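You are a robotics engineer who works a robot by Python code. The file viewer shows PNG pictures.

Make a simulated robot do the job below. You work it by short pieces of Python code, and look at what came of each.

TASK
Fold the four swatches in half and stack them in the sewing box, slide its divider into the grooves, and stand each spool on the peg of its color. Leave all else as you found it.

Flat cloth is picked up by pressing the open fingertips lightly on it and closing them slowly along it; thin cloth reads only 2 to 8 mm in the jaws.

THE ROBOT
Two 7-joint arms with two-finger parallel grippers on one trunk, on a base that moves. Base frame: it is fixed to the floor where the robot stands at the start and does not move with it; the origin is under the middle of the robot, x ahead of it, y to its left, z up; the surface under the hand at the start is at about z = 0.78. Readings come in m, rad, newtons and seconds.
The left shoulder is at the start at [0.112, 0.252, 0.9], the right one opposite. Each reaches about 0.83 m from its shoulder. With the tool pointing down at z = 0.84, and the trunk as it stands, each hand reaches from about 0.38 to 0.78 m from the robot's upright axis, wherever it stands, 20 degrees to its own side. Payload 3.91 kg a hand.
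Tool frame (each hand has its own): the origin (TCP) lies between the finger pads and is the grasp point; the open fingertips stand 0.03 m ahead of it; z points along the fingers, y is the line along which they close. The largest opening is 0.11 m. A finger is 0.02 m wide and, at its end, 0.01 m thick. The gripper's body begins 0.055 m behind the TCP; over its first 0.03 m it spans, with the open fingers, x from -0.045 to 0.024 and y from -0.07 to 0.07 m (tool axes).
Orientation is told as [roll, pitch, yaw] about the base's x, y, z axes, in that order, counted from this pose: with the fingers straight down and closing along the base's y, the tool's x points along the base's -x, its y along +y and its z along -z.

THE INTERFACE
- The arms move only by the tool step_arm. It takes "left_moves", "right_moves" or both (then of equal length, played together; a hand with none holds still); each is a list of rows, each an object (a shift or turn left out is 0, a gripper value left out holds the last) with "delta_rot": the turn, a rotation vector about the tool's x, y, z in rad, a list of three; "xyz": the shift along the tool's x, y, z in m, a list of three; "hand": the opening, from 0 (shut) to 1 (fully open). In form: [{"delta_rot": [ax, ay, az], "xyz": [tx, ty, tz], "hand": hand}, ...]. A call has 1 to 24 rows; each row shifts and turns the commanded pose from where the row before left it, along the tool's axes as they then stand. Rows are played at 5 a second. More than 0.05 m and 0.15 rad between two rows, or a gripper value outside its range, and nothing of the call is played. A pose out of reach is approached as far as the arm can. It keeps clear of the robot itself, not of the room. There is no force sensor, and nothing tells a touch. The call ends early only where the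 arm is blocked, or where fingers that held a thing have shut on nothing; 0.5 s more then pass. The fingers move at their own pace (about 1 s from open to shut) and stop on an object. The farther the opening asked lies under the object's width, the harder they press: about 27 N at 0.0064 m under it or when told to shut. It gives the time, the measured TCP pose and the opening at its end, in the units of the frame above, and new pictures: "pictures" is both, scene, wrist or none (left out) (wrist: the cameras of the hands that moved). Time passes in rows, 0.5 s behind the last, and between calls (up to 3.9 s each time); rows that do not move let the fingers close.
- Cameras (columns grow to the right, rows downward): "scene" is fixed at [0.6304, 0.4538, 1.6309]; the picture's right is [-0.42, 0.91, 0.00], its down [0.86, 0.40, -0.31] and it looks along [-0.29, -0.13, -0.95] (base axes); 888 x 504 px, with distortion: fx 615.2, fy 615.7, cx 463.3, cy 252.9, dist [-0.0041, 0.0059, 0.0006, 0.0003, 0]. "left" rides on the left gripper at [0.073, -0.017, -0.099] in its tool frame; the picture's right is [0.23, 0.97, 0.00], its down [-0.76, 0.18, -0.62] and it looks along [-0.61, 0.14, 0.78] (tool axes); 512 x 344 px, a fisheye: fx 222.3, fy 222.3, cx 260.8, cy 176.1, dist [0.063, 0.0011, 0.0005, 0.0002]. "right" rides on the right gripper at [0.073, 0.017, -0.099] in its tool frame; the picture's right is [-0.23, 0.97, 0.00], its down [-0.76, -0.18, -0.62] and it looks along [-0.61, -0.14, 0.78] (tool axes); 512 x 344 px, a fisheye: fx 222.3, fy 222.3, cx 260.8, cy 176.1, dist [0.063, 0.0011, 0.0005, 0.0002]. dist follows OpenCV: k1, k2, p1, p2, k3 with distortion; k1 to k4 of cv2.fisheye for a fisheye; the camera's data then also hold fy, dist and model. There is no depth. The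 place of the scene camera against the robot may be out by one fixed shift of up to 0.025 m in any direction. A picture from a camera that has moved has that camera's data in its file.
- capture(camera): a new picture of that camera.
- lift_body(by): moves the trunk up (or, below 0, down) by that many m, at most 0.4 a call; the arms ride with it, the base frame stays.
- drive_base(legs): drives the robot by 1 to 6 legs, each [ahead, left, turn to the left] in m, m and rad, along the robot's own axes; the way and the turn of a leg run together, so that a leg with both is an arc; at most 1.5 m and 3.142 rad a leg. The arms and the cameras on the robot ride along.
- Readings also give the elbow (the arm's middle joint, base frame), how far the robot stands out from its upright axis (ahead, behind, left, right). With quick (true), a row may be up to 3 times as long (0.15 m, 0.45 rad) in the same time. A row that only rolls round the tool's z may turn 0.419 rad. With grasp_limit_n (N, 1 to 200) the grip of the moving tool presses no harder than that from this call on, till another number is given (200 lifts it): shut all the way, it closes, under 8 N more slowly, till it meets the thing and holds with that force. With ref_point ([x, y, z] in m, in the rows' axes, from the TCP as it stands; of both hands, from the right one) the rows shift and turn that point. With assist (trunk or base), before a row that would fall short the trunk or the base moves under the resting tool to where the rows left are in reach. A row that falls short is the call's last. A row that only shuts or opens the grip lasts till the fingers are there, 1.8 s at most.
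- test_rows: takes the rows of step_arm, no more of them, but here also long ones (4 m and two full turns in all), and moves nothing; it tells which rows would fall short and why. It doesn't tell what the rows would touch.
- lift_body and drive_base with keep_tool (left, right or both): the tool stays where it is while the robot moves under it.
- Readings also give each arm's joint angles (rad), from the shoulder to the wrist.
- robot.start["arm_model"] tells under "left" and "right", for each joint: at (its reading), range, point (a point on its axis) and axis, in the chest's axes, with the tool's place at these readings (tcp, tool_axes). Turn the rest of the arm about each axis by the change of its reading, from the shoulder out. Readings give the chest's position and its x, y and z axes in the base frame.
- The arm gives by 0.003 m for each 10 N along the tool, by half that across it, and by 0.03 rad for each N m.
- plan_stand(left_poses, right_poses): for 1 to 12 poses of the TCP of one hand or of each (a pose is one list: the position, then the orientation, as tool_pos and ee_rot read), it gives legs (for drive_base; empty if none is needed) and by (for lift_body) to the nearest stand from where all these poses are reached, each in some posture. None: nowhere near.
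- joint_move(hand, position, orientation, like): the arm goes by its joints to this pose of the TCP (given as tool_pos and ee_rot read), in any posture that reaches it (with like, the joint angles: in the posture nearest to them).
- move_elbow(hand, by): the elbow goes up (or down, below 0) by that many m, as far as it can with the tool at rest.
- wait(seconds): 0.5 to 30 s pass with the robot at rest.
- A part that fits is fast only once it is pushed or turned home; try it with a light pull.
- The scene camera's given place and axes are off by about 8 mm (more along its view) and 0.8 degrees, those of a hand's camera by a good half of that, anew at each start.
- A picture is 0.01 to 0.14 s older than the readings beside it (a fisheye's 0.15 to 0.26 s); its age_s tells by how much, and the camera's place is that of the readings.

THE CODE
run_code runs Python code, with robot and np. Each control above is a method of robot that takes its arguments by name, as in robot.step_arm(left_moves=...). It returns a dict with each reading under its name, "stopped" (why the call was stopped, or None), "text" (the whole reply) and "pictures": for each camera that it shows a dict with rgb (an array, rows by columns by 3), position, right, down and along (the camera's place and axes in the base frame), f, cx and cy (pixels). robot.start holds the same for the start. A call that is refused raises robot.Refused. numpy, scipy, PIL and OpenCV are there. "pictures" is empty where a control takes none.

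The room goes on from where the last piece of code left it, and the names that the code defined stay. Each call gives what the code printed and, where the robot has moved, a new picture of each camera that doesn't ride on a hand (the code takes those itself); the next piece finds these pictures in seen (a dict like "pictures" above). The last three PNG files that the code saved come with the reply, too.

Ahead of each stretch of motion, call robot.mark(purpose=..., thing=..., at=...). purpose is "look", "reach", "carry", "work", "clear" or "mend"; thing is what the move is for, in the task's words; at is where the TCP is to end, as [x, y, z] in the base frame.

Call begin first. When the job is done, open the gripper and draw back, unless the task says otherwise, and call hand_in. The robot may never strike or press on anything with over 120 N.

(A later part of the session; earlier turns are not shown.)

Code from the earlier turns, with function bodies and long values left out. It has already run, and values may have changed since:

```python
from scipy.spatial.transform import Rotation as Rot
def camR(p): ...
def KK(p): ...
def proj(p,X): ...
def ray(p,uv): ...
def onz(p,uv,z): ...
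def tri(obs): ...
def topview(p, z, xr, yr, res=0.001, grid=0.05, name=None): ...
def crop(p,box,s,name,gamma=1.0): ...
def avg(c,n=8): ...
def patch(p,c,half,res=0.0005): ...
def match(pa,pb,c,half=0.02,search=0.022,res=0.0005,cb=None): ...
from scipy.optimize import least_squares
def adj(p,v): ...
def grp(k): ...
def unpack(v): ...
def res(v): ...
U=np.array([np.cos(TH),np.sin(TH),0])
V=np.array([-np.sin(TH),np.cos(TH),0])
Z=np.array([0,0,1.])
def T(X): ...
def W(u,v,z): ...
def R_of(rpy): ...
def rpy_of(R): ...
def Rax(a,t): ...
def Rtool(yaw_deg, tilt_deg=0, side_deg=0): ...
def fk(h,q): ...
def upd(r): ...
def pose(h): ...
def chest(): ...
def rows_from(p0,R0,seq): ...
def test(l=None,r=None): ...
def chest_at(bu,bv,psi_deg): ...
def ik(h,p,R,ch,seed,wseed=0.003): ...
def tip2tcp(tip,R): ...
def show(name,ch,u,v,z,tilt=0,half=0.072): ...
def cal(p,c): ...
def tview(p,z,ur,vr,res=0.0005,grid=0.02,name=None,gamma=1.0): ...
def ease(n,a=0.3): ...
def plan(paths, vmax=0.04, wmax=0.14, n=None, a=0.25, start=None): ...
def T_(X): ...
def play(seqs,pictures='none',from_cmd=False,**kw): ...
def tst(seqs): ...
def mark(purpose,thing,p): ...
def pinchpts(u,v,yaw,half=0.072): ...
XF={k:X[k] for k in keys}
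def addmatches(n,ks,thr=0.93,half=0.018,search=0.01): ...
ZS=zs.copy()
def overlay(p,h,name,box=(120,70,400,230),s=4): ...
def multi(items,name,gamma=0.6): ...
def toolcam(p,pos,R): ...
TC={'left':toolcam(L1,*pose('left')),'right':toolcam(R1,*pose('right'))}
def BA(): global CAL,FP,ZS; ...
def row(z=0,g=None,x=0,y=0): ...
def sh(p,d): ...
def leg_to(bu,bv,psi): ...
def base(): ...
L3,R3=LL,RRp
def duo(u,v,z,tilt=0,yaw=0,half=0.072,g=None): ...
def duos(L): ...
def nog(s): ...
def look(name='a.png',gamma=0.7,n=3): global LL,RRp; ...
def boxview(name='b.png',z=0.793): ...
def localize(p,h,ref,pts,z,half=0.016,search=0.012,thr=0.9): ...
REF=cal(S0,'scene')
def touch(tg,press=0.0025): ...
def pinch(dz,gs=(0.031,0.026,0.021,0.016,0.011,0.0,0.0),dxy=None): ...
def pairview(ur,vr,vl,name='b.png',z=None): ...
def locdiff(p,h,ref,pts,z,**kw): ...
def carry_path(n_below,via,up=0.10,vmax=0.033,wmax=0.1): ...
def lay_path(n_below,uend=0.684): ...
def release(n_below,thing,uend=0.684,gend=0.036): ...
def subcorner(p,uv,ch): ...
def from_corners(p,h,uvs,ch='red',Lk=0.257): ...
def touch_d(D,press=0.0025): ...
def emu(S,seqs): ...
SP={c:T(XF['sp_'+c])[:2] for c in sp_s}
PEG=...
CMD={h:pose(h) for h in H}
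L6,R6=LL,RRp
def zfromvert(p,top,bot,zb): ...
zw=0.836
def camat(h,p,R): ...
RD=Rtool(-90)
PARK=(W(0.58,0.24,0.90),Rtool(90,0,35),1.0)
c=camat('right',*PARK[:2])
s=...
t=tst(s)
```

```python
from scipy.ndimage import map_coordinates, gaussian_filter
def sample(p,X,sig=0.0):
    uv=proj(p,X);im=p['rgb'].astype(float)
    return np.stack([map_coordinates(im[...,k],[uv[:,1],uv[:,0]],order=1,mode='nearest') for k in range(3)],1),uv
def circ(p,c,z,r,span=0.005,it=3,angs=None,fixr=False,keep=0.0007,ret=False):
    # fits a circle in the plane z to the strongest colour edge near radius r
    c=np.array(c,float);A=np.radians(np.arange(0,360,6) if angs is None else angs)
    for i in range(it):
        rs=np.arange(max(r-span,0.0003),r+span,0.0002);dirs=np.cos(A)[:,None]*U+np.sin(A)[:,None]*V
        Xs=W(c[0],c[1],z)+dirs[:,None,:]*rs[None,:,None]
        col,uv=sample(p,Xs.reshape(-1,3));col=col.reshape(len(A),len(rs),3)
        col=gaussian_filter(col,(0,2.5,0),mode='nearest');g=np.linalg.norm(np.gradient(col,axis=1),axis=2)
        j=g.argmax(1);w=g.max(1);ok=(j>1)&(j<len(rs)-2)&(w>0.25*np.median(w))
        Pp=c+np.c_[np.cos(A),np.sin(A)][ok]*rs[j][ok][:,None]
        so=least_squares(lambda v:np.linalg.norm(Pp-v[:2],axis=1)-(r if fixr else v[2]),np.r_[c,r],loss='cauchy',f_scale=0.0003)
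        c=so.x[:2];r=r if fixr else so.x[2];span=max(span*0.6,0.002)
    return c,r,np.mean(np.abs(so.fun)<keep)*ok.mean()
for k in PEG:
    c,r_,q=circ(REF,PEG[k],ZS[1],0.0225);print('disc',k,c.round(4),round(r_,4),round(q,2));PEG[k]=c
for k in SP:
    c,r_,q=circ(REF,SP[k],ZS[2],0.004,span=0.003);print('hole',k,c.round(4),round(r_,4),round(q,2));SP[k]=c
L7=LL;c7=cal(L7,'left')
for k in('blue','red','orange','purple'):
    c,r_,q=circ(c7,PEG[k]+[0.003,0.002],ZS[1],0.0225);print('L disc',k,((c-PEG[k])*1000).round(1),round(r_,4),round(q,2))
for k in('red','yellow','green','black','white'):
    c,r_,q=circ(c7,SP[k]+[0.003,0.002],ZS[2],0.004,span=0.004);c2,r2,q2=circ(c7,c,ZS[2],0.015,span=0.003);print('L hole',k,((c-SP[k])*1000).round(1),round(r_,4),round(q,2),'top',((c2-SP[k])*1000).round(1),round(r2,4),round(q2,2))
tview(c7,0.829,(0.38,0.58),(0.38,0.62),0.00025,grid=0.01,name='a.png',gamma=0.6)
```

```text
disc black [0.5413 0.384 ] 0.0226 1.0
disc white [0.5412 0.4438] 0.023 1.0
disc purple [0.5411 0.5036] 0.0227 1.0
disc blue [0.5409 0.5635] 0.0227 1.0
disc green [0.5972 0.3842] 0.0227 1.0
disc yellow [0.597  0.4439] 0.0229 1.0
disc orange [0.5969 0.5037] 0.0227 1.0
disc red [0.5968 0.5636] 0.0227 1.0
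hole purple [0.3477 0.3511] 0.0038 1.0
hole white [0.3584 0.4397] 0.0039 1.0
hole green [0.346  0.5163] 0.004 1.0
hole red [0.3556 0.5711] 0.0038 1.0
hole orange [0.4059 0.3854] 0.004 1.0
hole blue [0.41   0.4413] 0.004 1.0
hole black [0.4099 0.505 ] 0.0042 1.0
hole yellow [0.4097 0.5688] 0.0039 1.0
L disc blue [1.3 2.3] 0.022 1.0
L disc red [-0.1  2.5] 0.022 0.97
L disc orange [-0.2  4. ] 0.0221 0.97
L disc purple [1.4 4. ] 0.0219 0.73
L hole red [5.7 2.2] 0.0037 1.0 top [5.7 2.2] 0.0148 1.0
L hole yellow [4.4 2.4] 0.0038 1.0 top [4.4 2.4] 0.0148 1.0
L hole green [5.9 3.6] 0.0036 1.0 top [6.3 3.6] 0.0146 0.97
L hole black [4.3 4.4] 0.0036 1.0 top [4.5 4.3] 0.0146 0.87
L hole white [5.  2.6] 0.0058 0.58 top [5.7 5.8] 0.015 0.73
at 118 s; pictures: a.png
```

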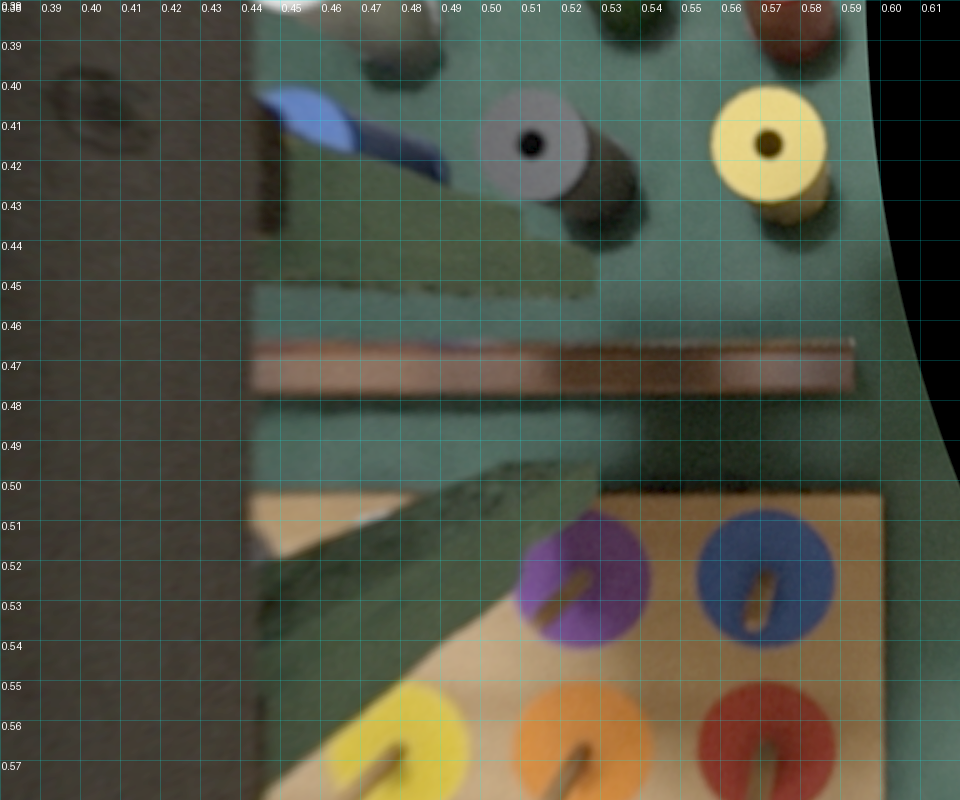

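```python
def go1(wps,h='left',vmax=0.03,wmax=0.12,a=0.25,tail=(),grip=True,**kw):
    s=plan({h:wps},vmax=vmax,wmax=wmax,a=a,start=CMD)
    if not grip: s=nog(s)
    s[h]+=list(tail)
    return play(s,from_cmd=True,**kw)
p0,R0_=CMD['left'];pg=W(0.4735,0.527,0.826)
r=go1([(pg,R0_,None)],vmax=0.015,grip=False,tail=[(pg,R0_,0.016/0.11),(pg,R0_,0.0)])
look(n=4)
tview(cal(LL,'left'),0.8245,(0.43,0.53),(0.44,0.62),0.0002,grid=0.01,name='b.png',gamma=0.6)
```

```text
left rows 6 at [0.4731 0.5275 0.8262] err mm [-0.4  0.5  0.2] rot [ 0.007 -0.001  0.004] gap 0.0114 q [2.203, 0.702, -1.744, 1.906, 1.562, -1.431, -0.733]
at 120 s; pictures: scene, a.png, b.png
```

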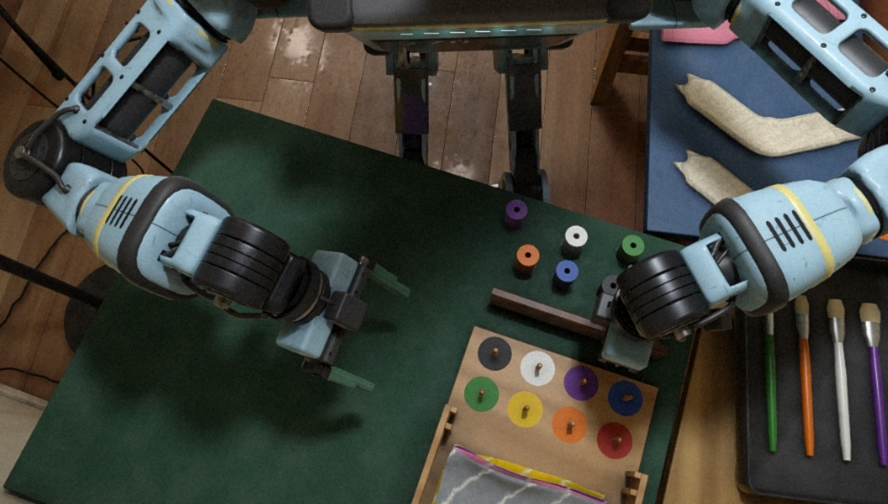

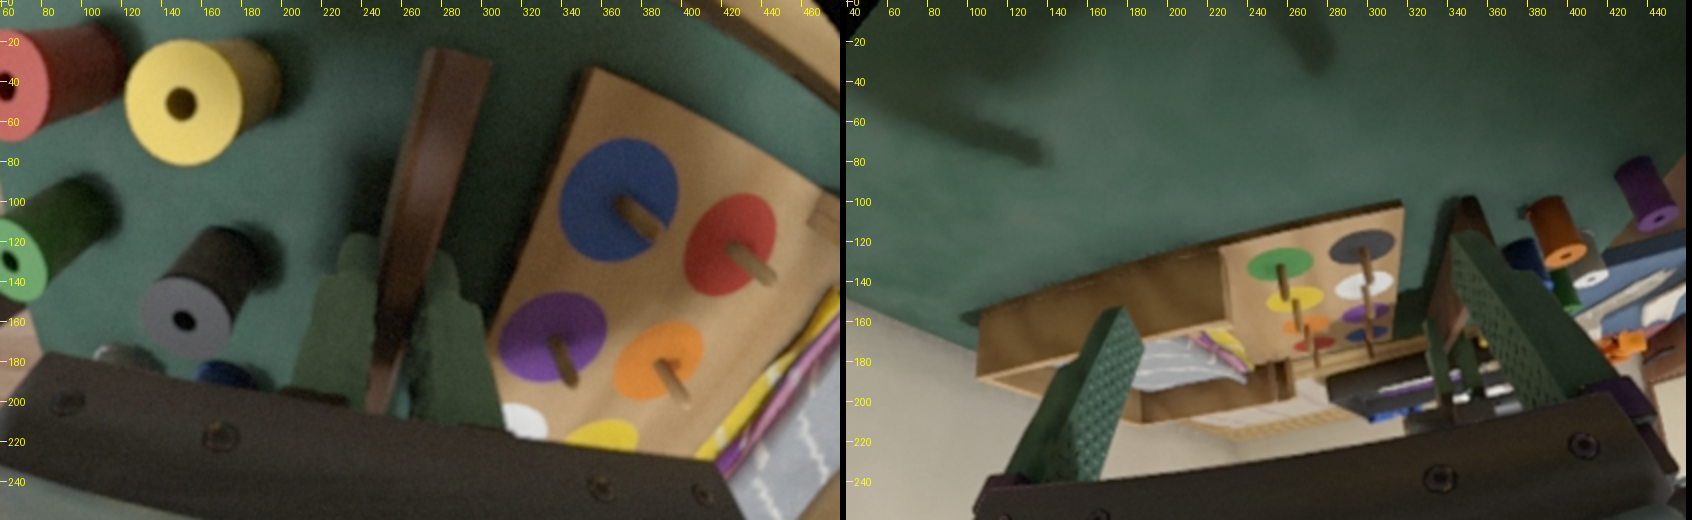

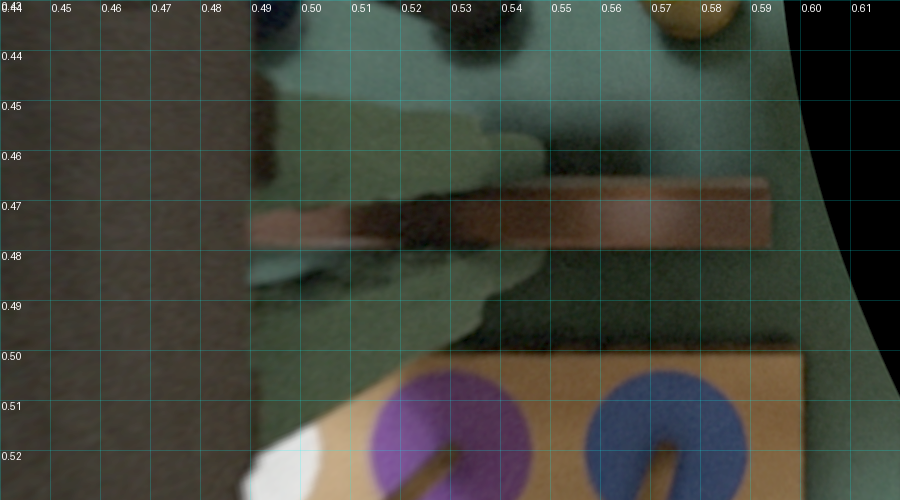

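```python
L8=LL;P8=pose('left');S8=avg('scene',6);R8=RRp
mark('carry','divider',W(0.6445,0.5275,0.834))
r=go1([(W(0.476,0.527,0.875),R0_,None),(W(0.55,0.527,0.897),R0_,None),(W(0.6445,0.5275,0.888),R0_,None)],vmax=0.022,grip=False)
look(n=6);S9=avg('scene',8)
multi([(LL,(230,0,340,90),8),(S9,(425,385,495,455),10)],'b.png',0.6)
crop(RRp,(190,120,300,210),10,'c.png',0.6)
```

```text
left rows 13 at [0.6443 0.5272 0.8883] err mm [-0.2 -0.3  0.3] rot [-0.002 -0.     0.002] gap 0.0114 q [2.232, 0.243, -1.641, 1.011, 1.67, -1.571, -1.171]
at 123 s; pictures: scene, a.png, b.png, c.png
```

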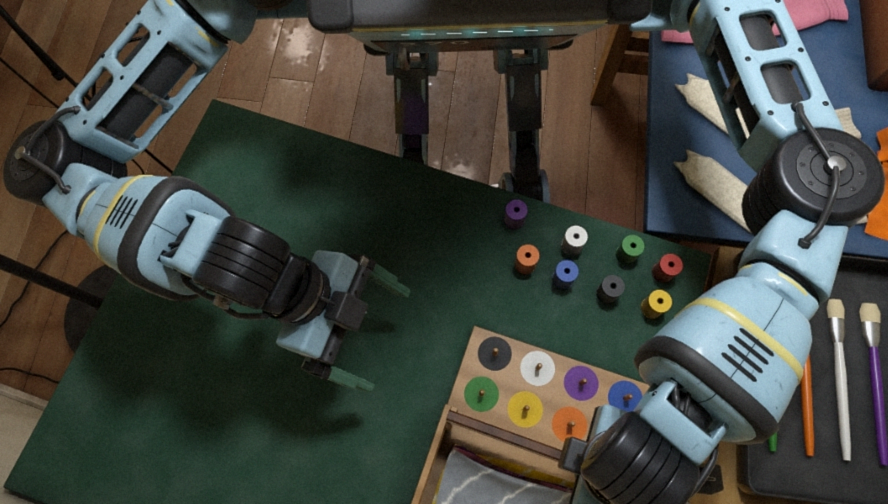

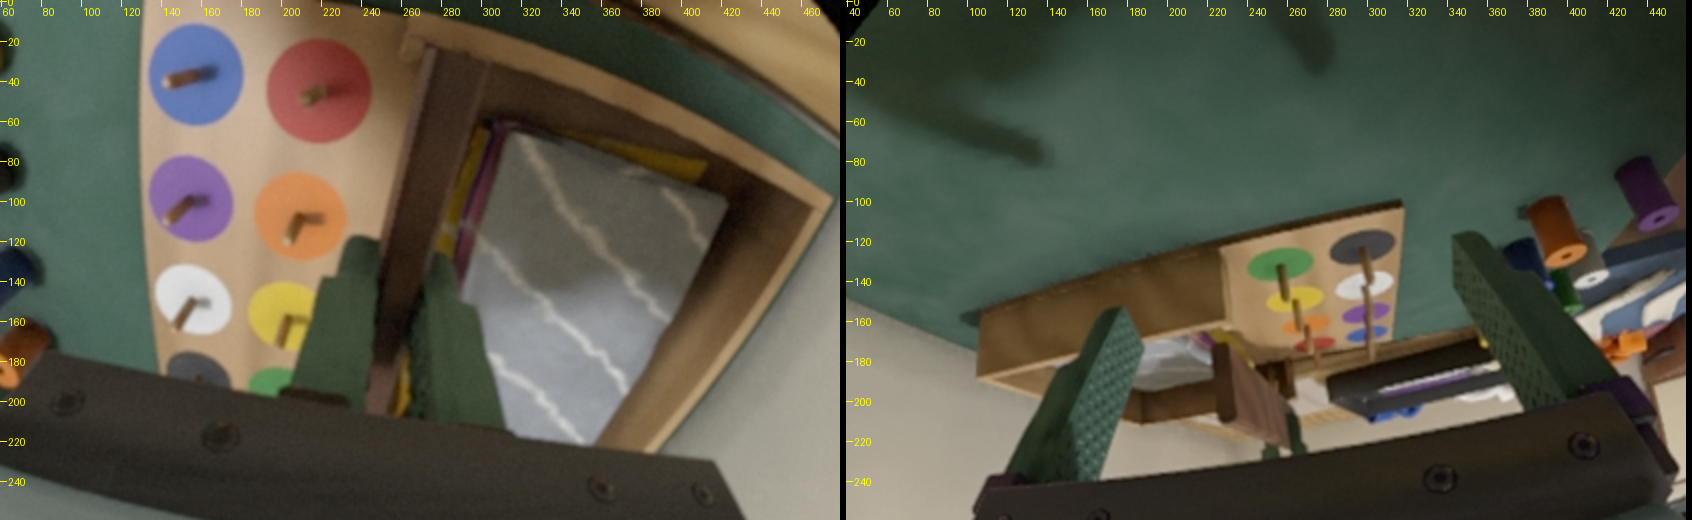

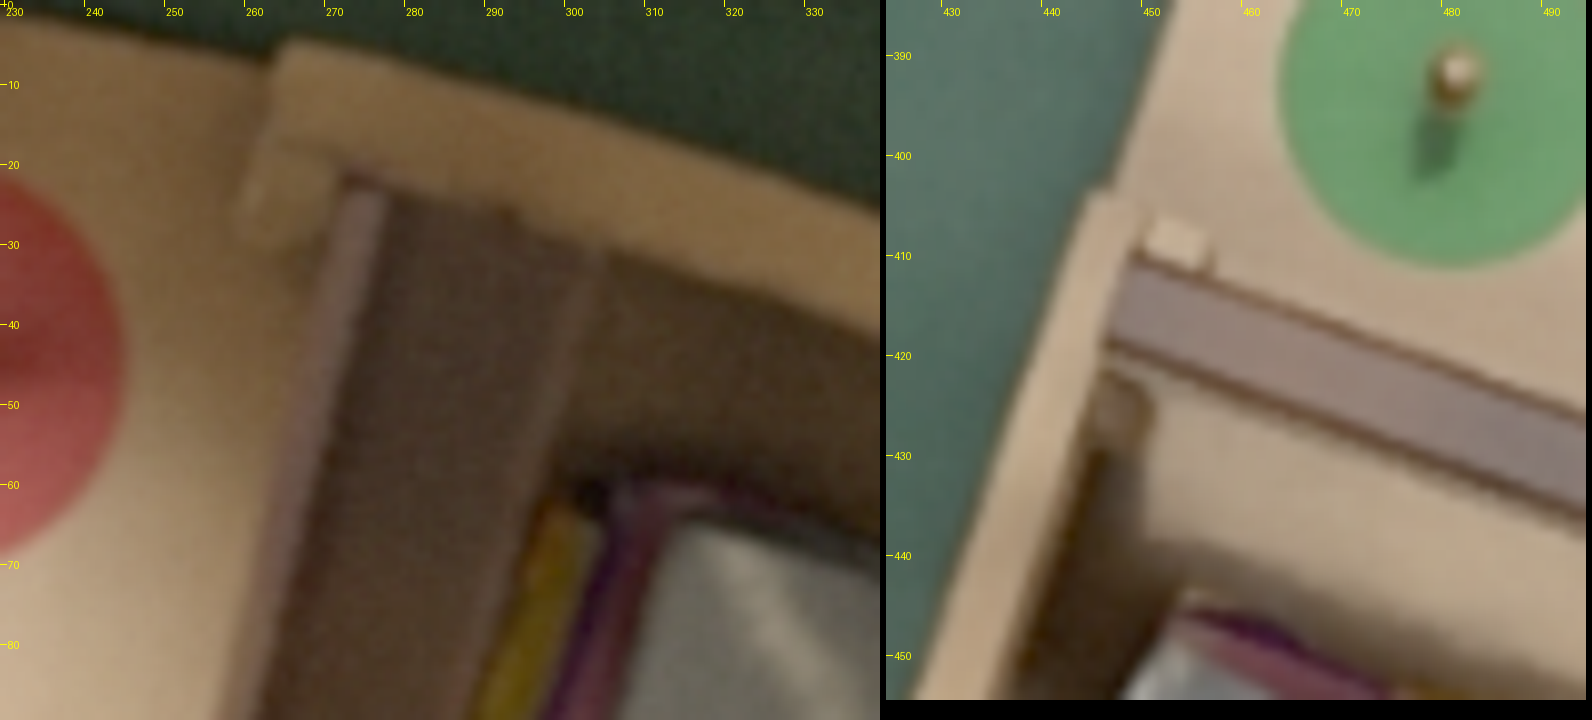

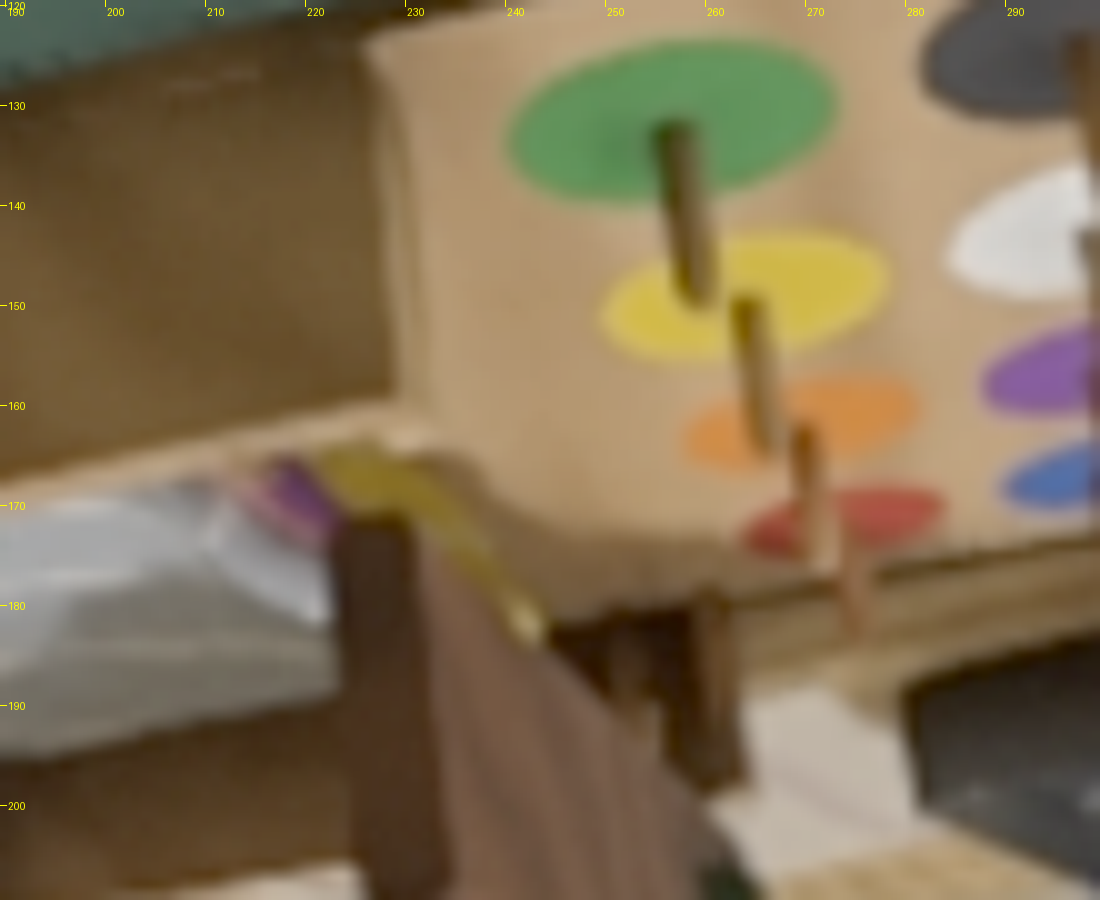

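```python
c9=cal(LL,'left')
def locate(p,h,feats,prior=(0.004,0.004),verbose=True):
    # feats: list of (uv_true, z, r); refines the camera against known circles
    c=cal(p,h);c=sh(c,W(-0.004,-0.002,0.004))
    for it in range(2):
        Xs=[];uvs=[]
        for cc,z,r in feats:
            uv=proj(c,W(*cc,z))[0]
            if not(15<uv[0]<495 and 12<uv[1]<200): continue
            m,rr,q=circ(c,cc,z,r,span=min(0.005,r*0.8) if it==0 else 0.002)
            if q>0.55 and abs(rr-r)<0.0012:
                for a in np.radians([0,90,180,270]):
                    d=np.array([np.cos(a),np.sin(a)]);Xs.append(W(*(cc+d*r),z));uvs.append(proj(c,W(*(m+d*rr),z))[0])
        Xs=np.array(Xs);uvs=np.array(uvs);c0=sh(cal(p,h),W(-0.004,-0.002,0.004))
        so=least_squares(lambda v:np.r_[((proj(adj(c0,v),Xs)-uvs)/0.6).ravel(),v[:3]/prior[0],v[3:]/prior[1]],np.zeros(6),loss='soft_l1',x_scale=0.003);c=adj(c0,so.x)
    tc=cal(TC[h],h);Rt=camR(c)@camR(tc).T;pt=c['position']-Rt@tc['position']
    if verbose: print('n',len(Xs)//4,'maxres px',(np.abs(so.fun[:-6]).max()*0.6).round(2),'TCP true',T(pt),'true-cmd',(T_(pt-CMD[h][0])*1000).round(1),'rot',T_(Rot.from_matrix(Rt@CMD[h][1].T).as_rotvec()).round(4))
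    return c,pt,Rt
DF=[(PEG[k],ZS[1],0.0227) for k in PEG]
c9,pt,Rt=locate(LL,'left',DF)
for zt in(0.889,0.893):
    print(zt,'right top',T(onz(REF,[(448.9,410.3),(446.2,418.3),(494,426.5),(494,435.5)],zt)).tolist())
    print('  left top',T(onz(c9,[(277.8,23.8),(304.8,30.5)],zt)).tolist())
print('left bottom',T(onz(c9,[(272.8,22.7)],0.844)).tolist())
print('left post/wall',T(onz(c9,[(271.3,20.3),(268,32),(294,25.6),(320,34.2)],0.836)).tolist())
crop(LL,(250,5,320,55),16,'a.png',0.5)
```

```text
n 7 maxres px 0.38 TCP true [0.6398 0.524  0.894 ] true-cmd [-4.7 -3.5  6. ] rot [-0.0018  0.0002  0.0028]
0.889 right top [[0.6365, 0.3558, 0.889], [0.6459, 0.3558, 0.889], [0.6366, 0.41, 0.889], [0.6459, 0.4131, 0.889]]
  left top [[0.6339, 0.591, 0.889], [0.6456, 0.5914, 0.889]]
0.893 right top [[0.6368, 0.3559, 0.893], [0.646, 0.356, 0.893], [0.6369, 0.4099, 0.893], [0.6461, 0.4129, 0.893]]
  left top [[0.6337, 0.591, 0.893], [0.6449, 0.5914, 0.893]]
left bottom [[0.6341, 0.5914, 0.844]]
left post/wall [[0.6332, 0.5928, 0.836], [0.633, 0.585, 0.836], [0.648, 0.5933, 0.836], [0.6658, 0.5929, 0.836]]
at 123 s; pictures: a.png
```

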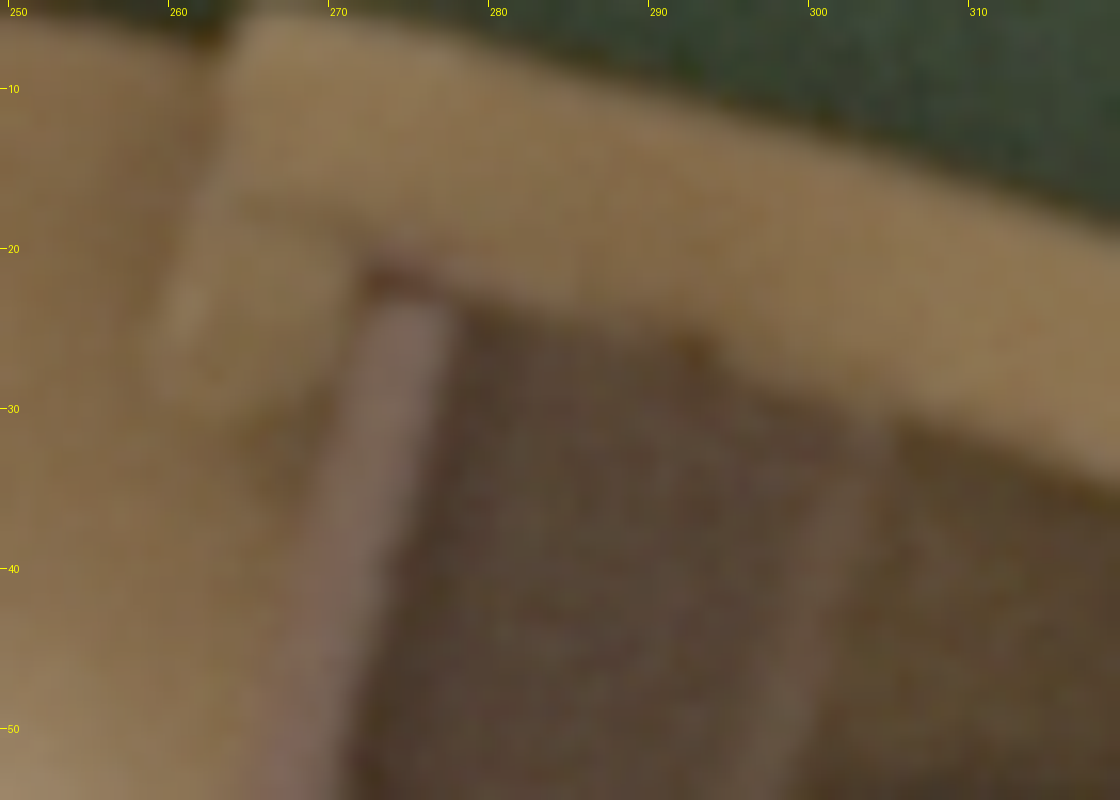

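```python
mark('work','divider',W(0.6448,0.5278,0.832))
p1=CMD['left'][0]+W(0.0003,0.0003,0);R1_=Rax(Z,-0.004)@CMD['left'][1]
r=play({'left':[(p1-Z*d,R1_,None) for d in(0.004,0.008,0.011,0.014)]},from_cmd=True)
look(n=3);S=avg('scene',6)
multi([(LL,(230,0,340,90),8),(S,(425,385,495,455),10)],'b.png',0.6)
```

```text
left rows 4 at [0.6451 0.526  0.8774] err mm [ 0.3 -1.8  3.4] rot [ 0.007 -0.003 -0.004] gap 0.0117 q [2.227, 0.239, -1.679, 1.012, 1.679, -1.536, -1.178]
at 124 s; pictures: scene, a.png, b.png
```

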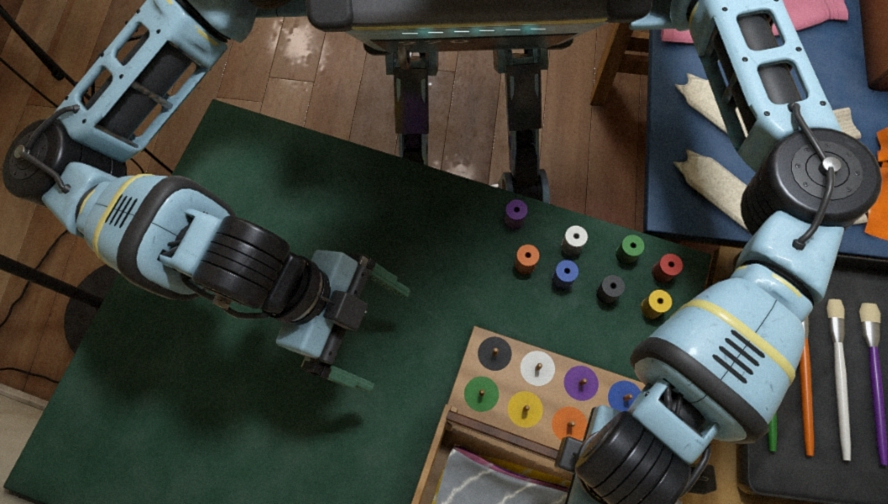

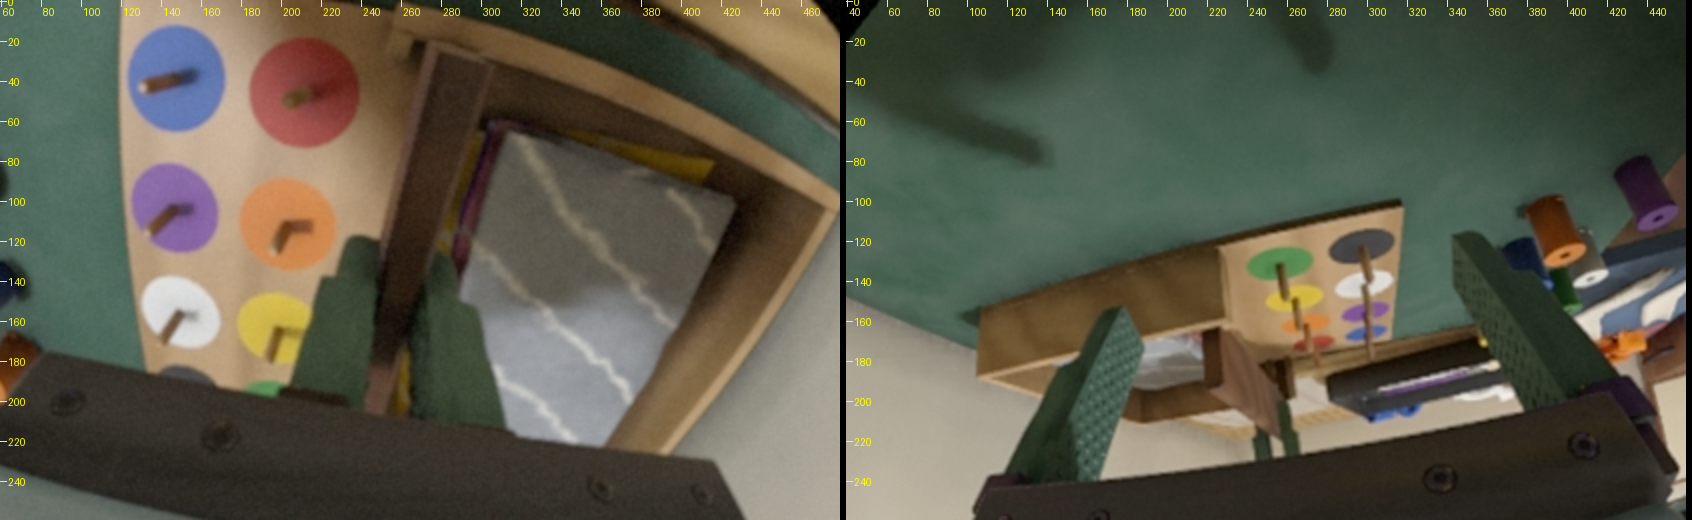

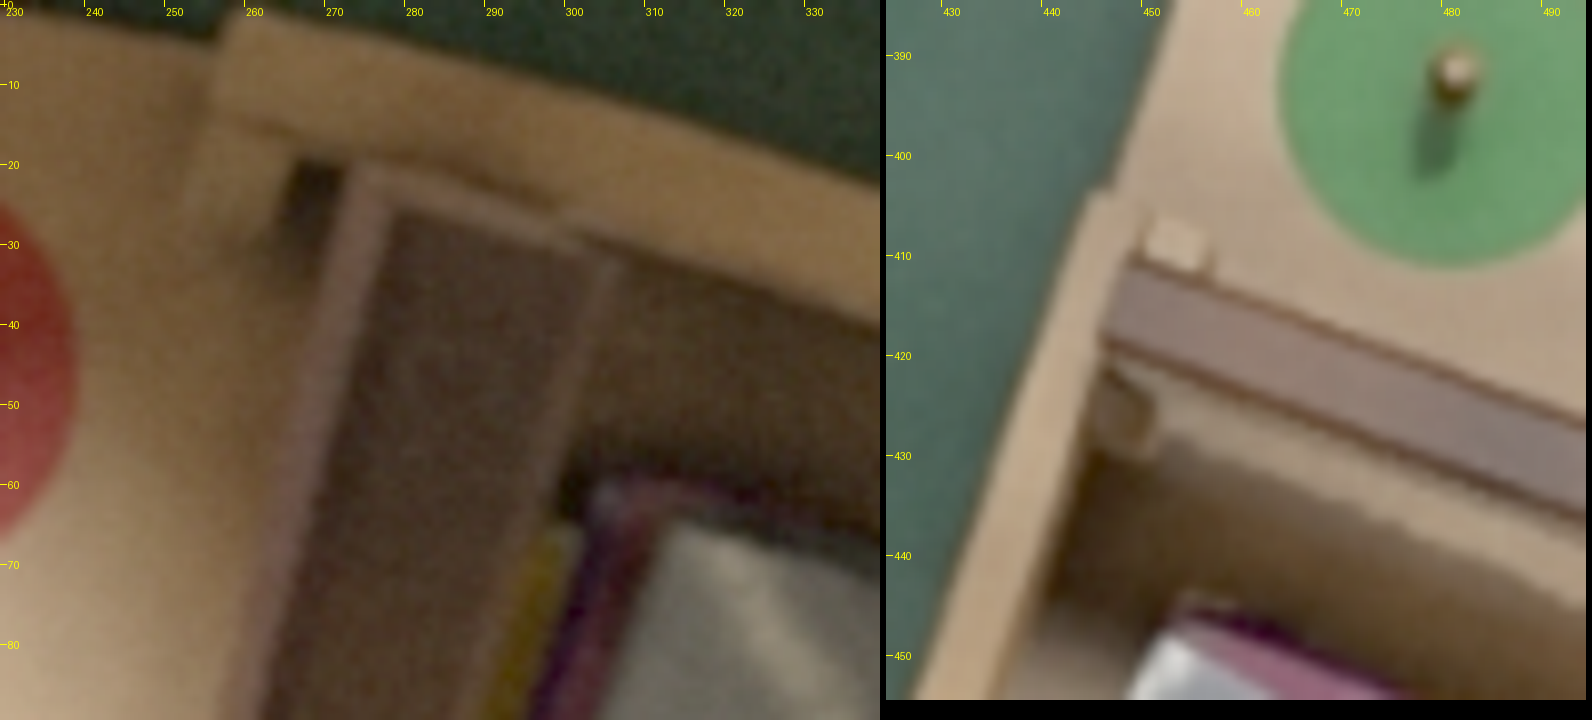

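```python
c10,pt,Rt=locate(LL,'left',DF);L10,R10,S10=LL,RRp,S
print('left bottom',T(onz(c10,[(274,19.5),(293,24.5)],0.8362)).tolist())
print('left top',T(onz(c10,[(279,25),(307,31.5)],0.882)).tolist())
print('left post/wall',T(onz(c10,[(266.5,18.5),(263.5,29),(300,28),(330,37.5)],0.836)).tolist())
cr=cal(RRp,'right')
multi([(R8,(320,85,380,190),8),(RRp,(205,150,275,225),10)],'a.png',0.55)
crop(LL,(250,5,320,55),16,'b.png',0.5)
```

```text
n 7 maxres px 0.49 TCP true [0.643  0.5228 0.8827] true-cmd [-1.8 -5.   8.7] rot [ 0.008  -0.0047 -0.0047]
left bottom [[0.6384, 0.5927, 0.8362], [0.65, 0.5927, 0.8362]]
left top [[0.6382, 0.5895, 0.882], [0.6499, 0.5899, 0.882]]
left post/wall [[0.634, 0.5923, 0.836], [0.6337, 0.5858, 0.836], [0.6546, 0.5918, 0.836], [0.674, 0.5917, 0.836]]
at 124 s; pictures: a.png, b.png
```

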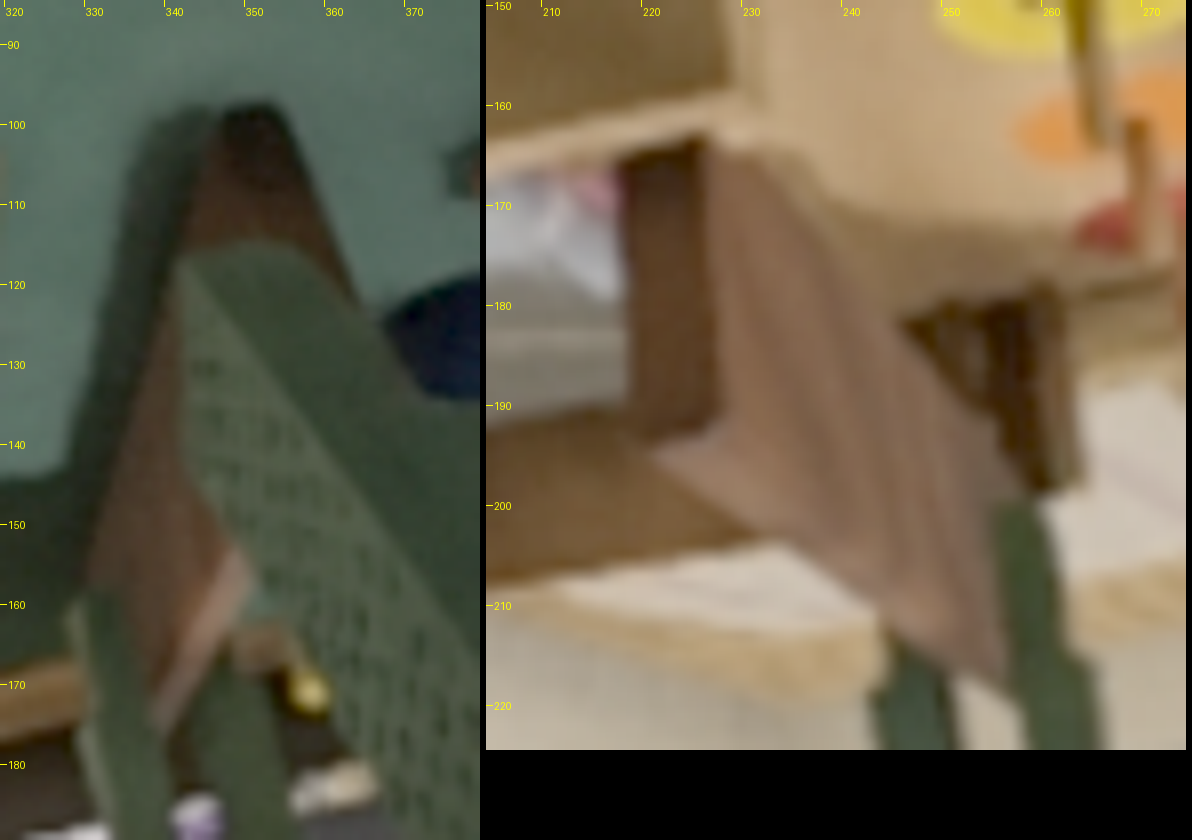

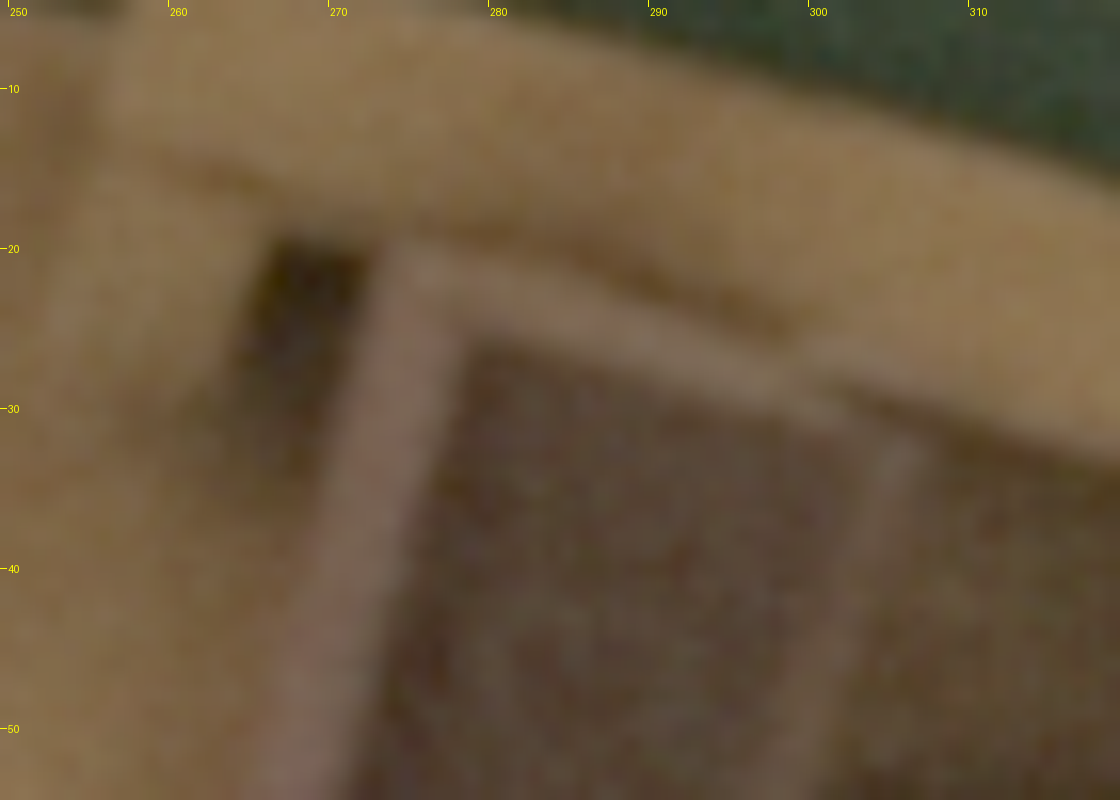

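```python
def locateR(p):
    c0=cal(p,'right');c=c0
    for it in range(2):
        Xs=[];uvs=[]
        for k in('green','black','white','yellow'):
            m,rr,q=circ(c,PEG[k],ZS[1],0.0227,span=0.008 if it==0 else 0.004,keep=0.0012)
            Xs.append(W(*PEG[k],ZS[1]));uvs.append(proj(c,W(*m,ZS[1]))[0])
        Xs.append(XF['b_nr']);uvs.append((317.3,103.2))
        for k,uv in(('purple',(445.2,107.6)),('orange',(399.3,127.0)),('white',(411.7,138.3))): Xs.append(W(*SP[k],ZS[2]));uvs.append(uv)
        Xs=np.array(Xs);uvs=np.array(uvs)
        so=least_squares(lambda v:np.r_[((proj(adj(c0,v),Xs)-uvs)/0.5).ravel(),v[:3]/0.004,v[3:]/0.006],np.zeros(6),loss='soft_l1',x_scale=0.003);c=adj(c0,so.x)
    print(so.x.round(4),(so.fun[:-6]*0.5).round(1));return c
CR=locateR(R10)
a,e=tri([(REF,(448.7,410.3)),(CR,(227.6,190.5))]);print('right top near corner',T(a),e)
def about(cmd,piv,rv,d=np.zeros(3)):
    p,R=cmd;M=Rot.from_rotvec(rv).as_matrix();return piv+M@(p-piv)+d,M@R
piv=CMD['left'][0]+W(0,0.067,-0.047)
pn,Rn=about(CMD['left'],piv,-0.033*U+0.007*Z,W(-0.002,-0.003,0.005))
print(T(pn),T(CMD['left'][0]))
```

```text
[-0.     -0.001  -0.0002  0.0071 -0.0003  0.0096] [-0.3 -0.  -0.3 -0.2 -0.  -0.3  0.3 -0.1  0.4  0.3  0.1  0.3 -0.3 -0.2
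  0.2  0.1]
right top near corner [0.636  0.3547 0.8715] [array([-0.2,  0.2]), array([ 0.3, -0. ])]
[0.6433 0.5264 0.8812] [0.6448 0.5278 0.874 ]
at 124 s; pictures: none, as the robot has not moved
```

```python
mark('mend','divider',W(0.643,0.5255,0.879))
p_up=CMD['left'][0]+W(0,-0.0015,0.0045)
pn,Rn=about(CMD['left'],piv,-0.008*U+0.006*Z,W(-0.0022,-0.0028,0.0052))
r=play({'left':[(p_up,CMD['left'][1],None),(pn,Rn,None)]},from_cmd=True)
def divlook():
    global S,cc
    look(n=5);S=avg('scene',6);cc,pt,Rt=locate(LL,'left',DF)
    multi([(LL,(245,0,320,55),12),(S,(435,395,470,440),12),(RRp,(210,150,245,205),12)],'b.png',0.55)
divlook()
```

```text
left rows 2 at [0.6426 0.5258 0.8798] err mm [-0.4  0.4  0.1] rot [ 0.001 -0.003  0.002] gap 0.0114 q [2.227, 0.251, -1.67, 1.031, 1.684, -1.539, -1.159]
n 7 maxres px 0.45 TCP true [0.641  0.5222 0.8844] true-cmd [-2.  -3.2  4.6] rot [ 0.0027 -0.0051 -0.0004]
at 125 s; pictures: scene, a.png, b.png
```

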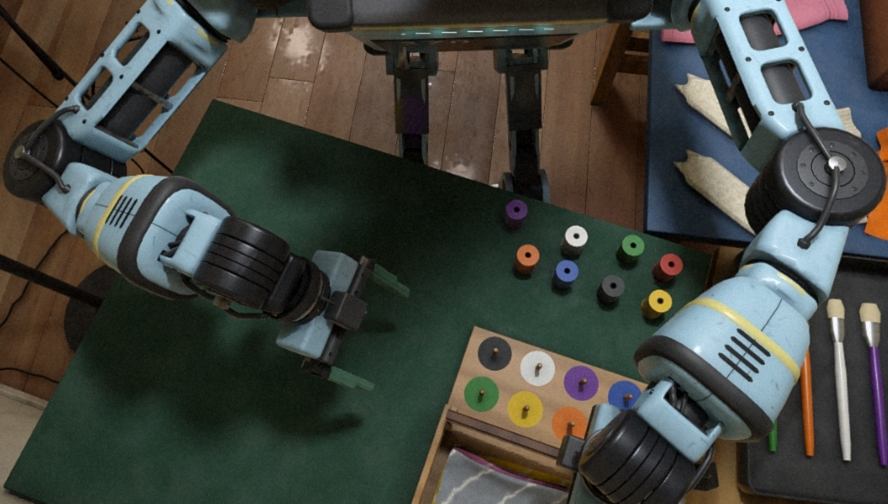

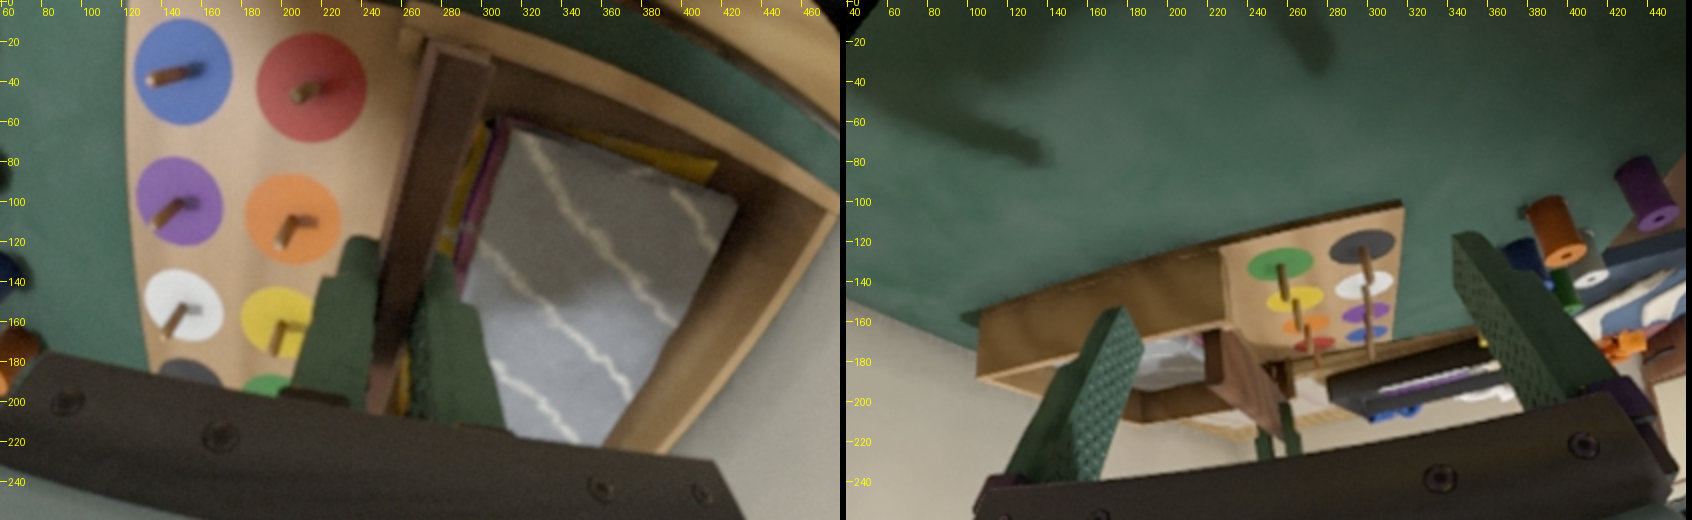

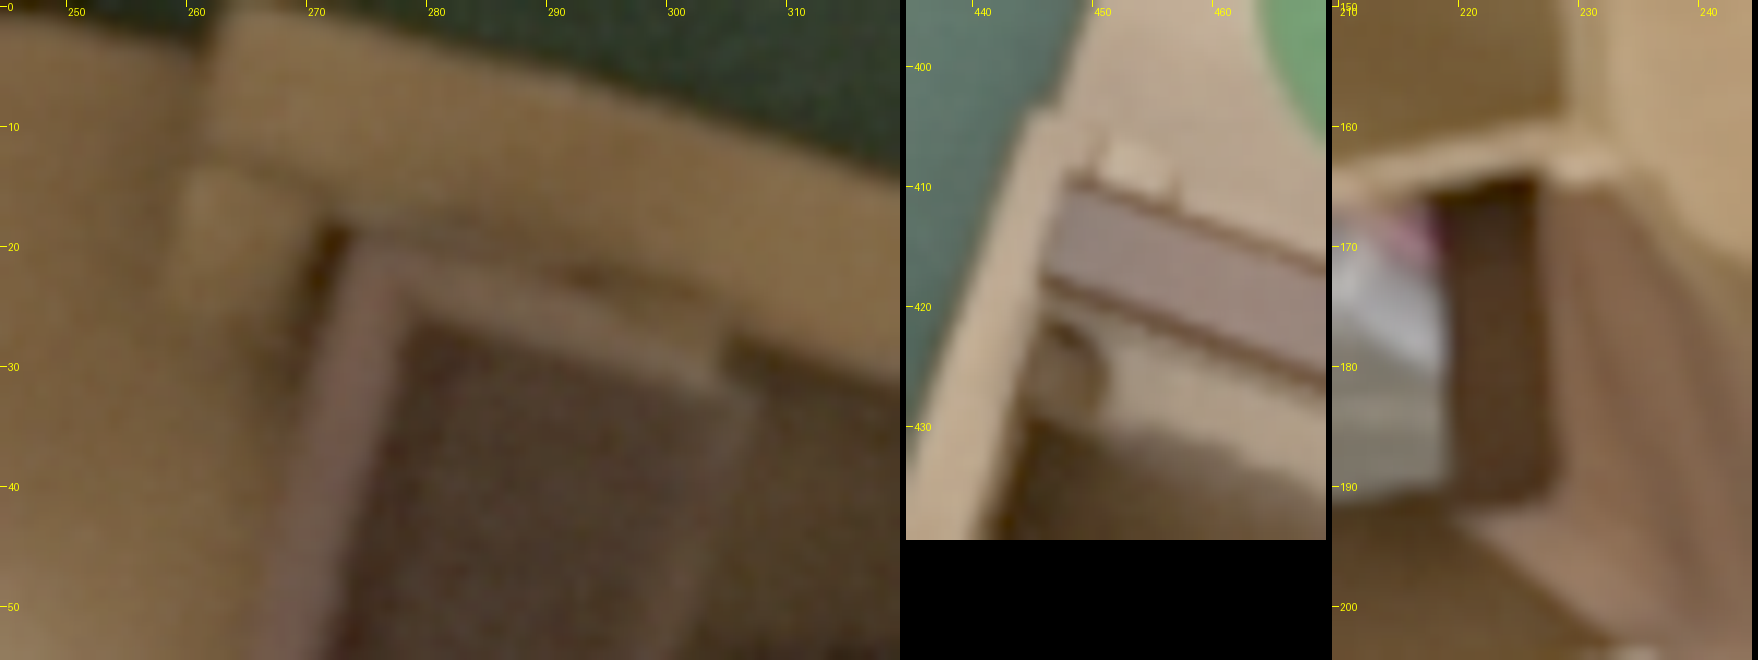

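```python
mark('work','divider',W(0.6425,0.527,0.832))
piv=CMD['left'][0]+W(0,-0.166,-0.056)
seq=[]
for f in(0.2,0.45,0.7,1.0):
    p_,R_=about(CMD['left'],piv,-0.038*f*U,W(-0.0005*min(1,f*3),0,-0.001*f));seq.append((p_,R_,None))
r=play({'left':seq},from_cmd=True)
divlook()
```

```text
left rows 4 at [0.6429 0.5274 0.8725] err mm [0.4 0.1 0.1] rot [-0.003  0.002  0.001] gap 0.0114 q [2.206, 0.26, -1.653, 1.014, 1.7, -1.527, -1.185]
n 7 maxres px 0.44 TCP true [0.6408 0.524  0.878 ] true-cmd [-1.7 -3.4  5.6] rot [ 0.0039 -0.0009  0.0008]
at 126 s; pictures: scene, a.png, b.png
```

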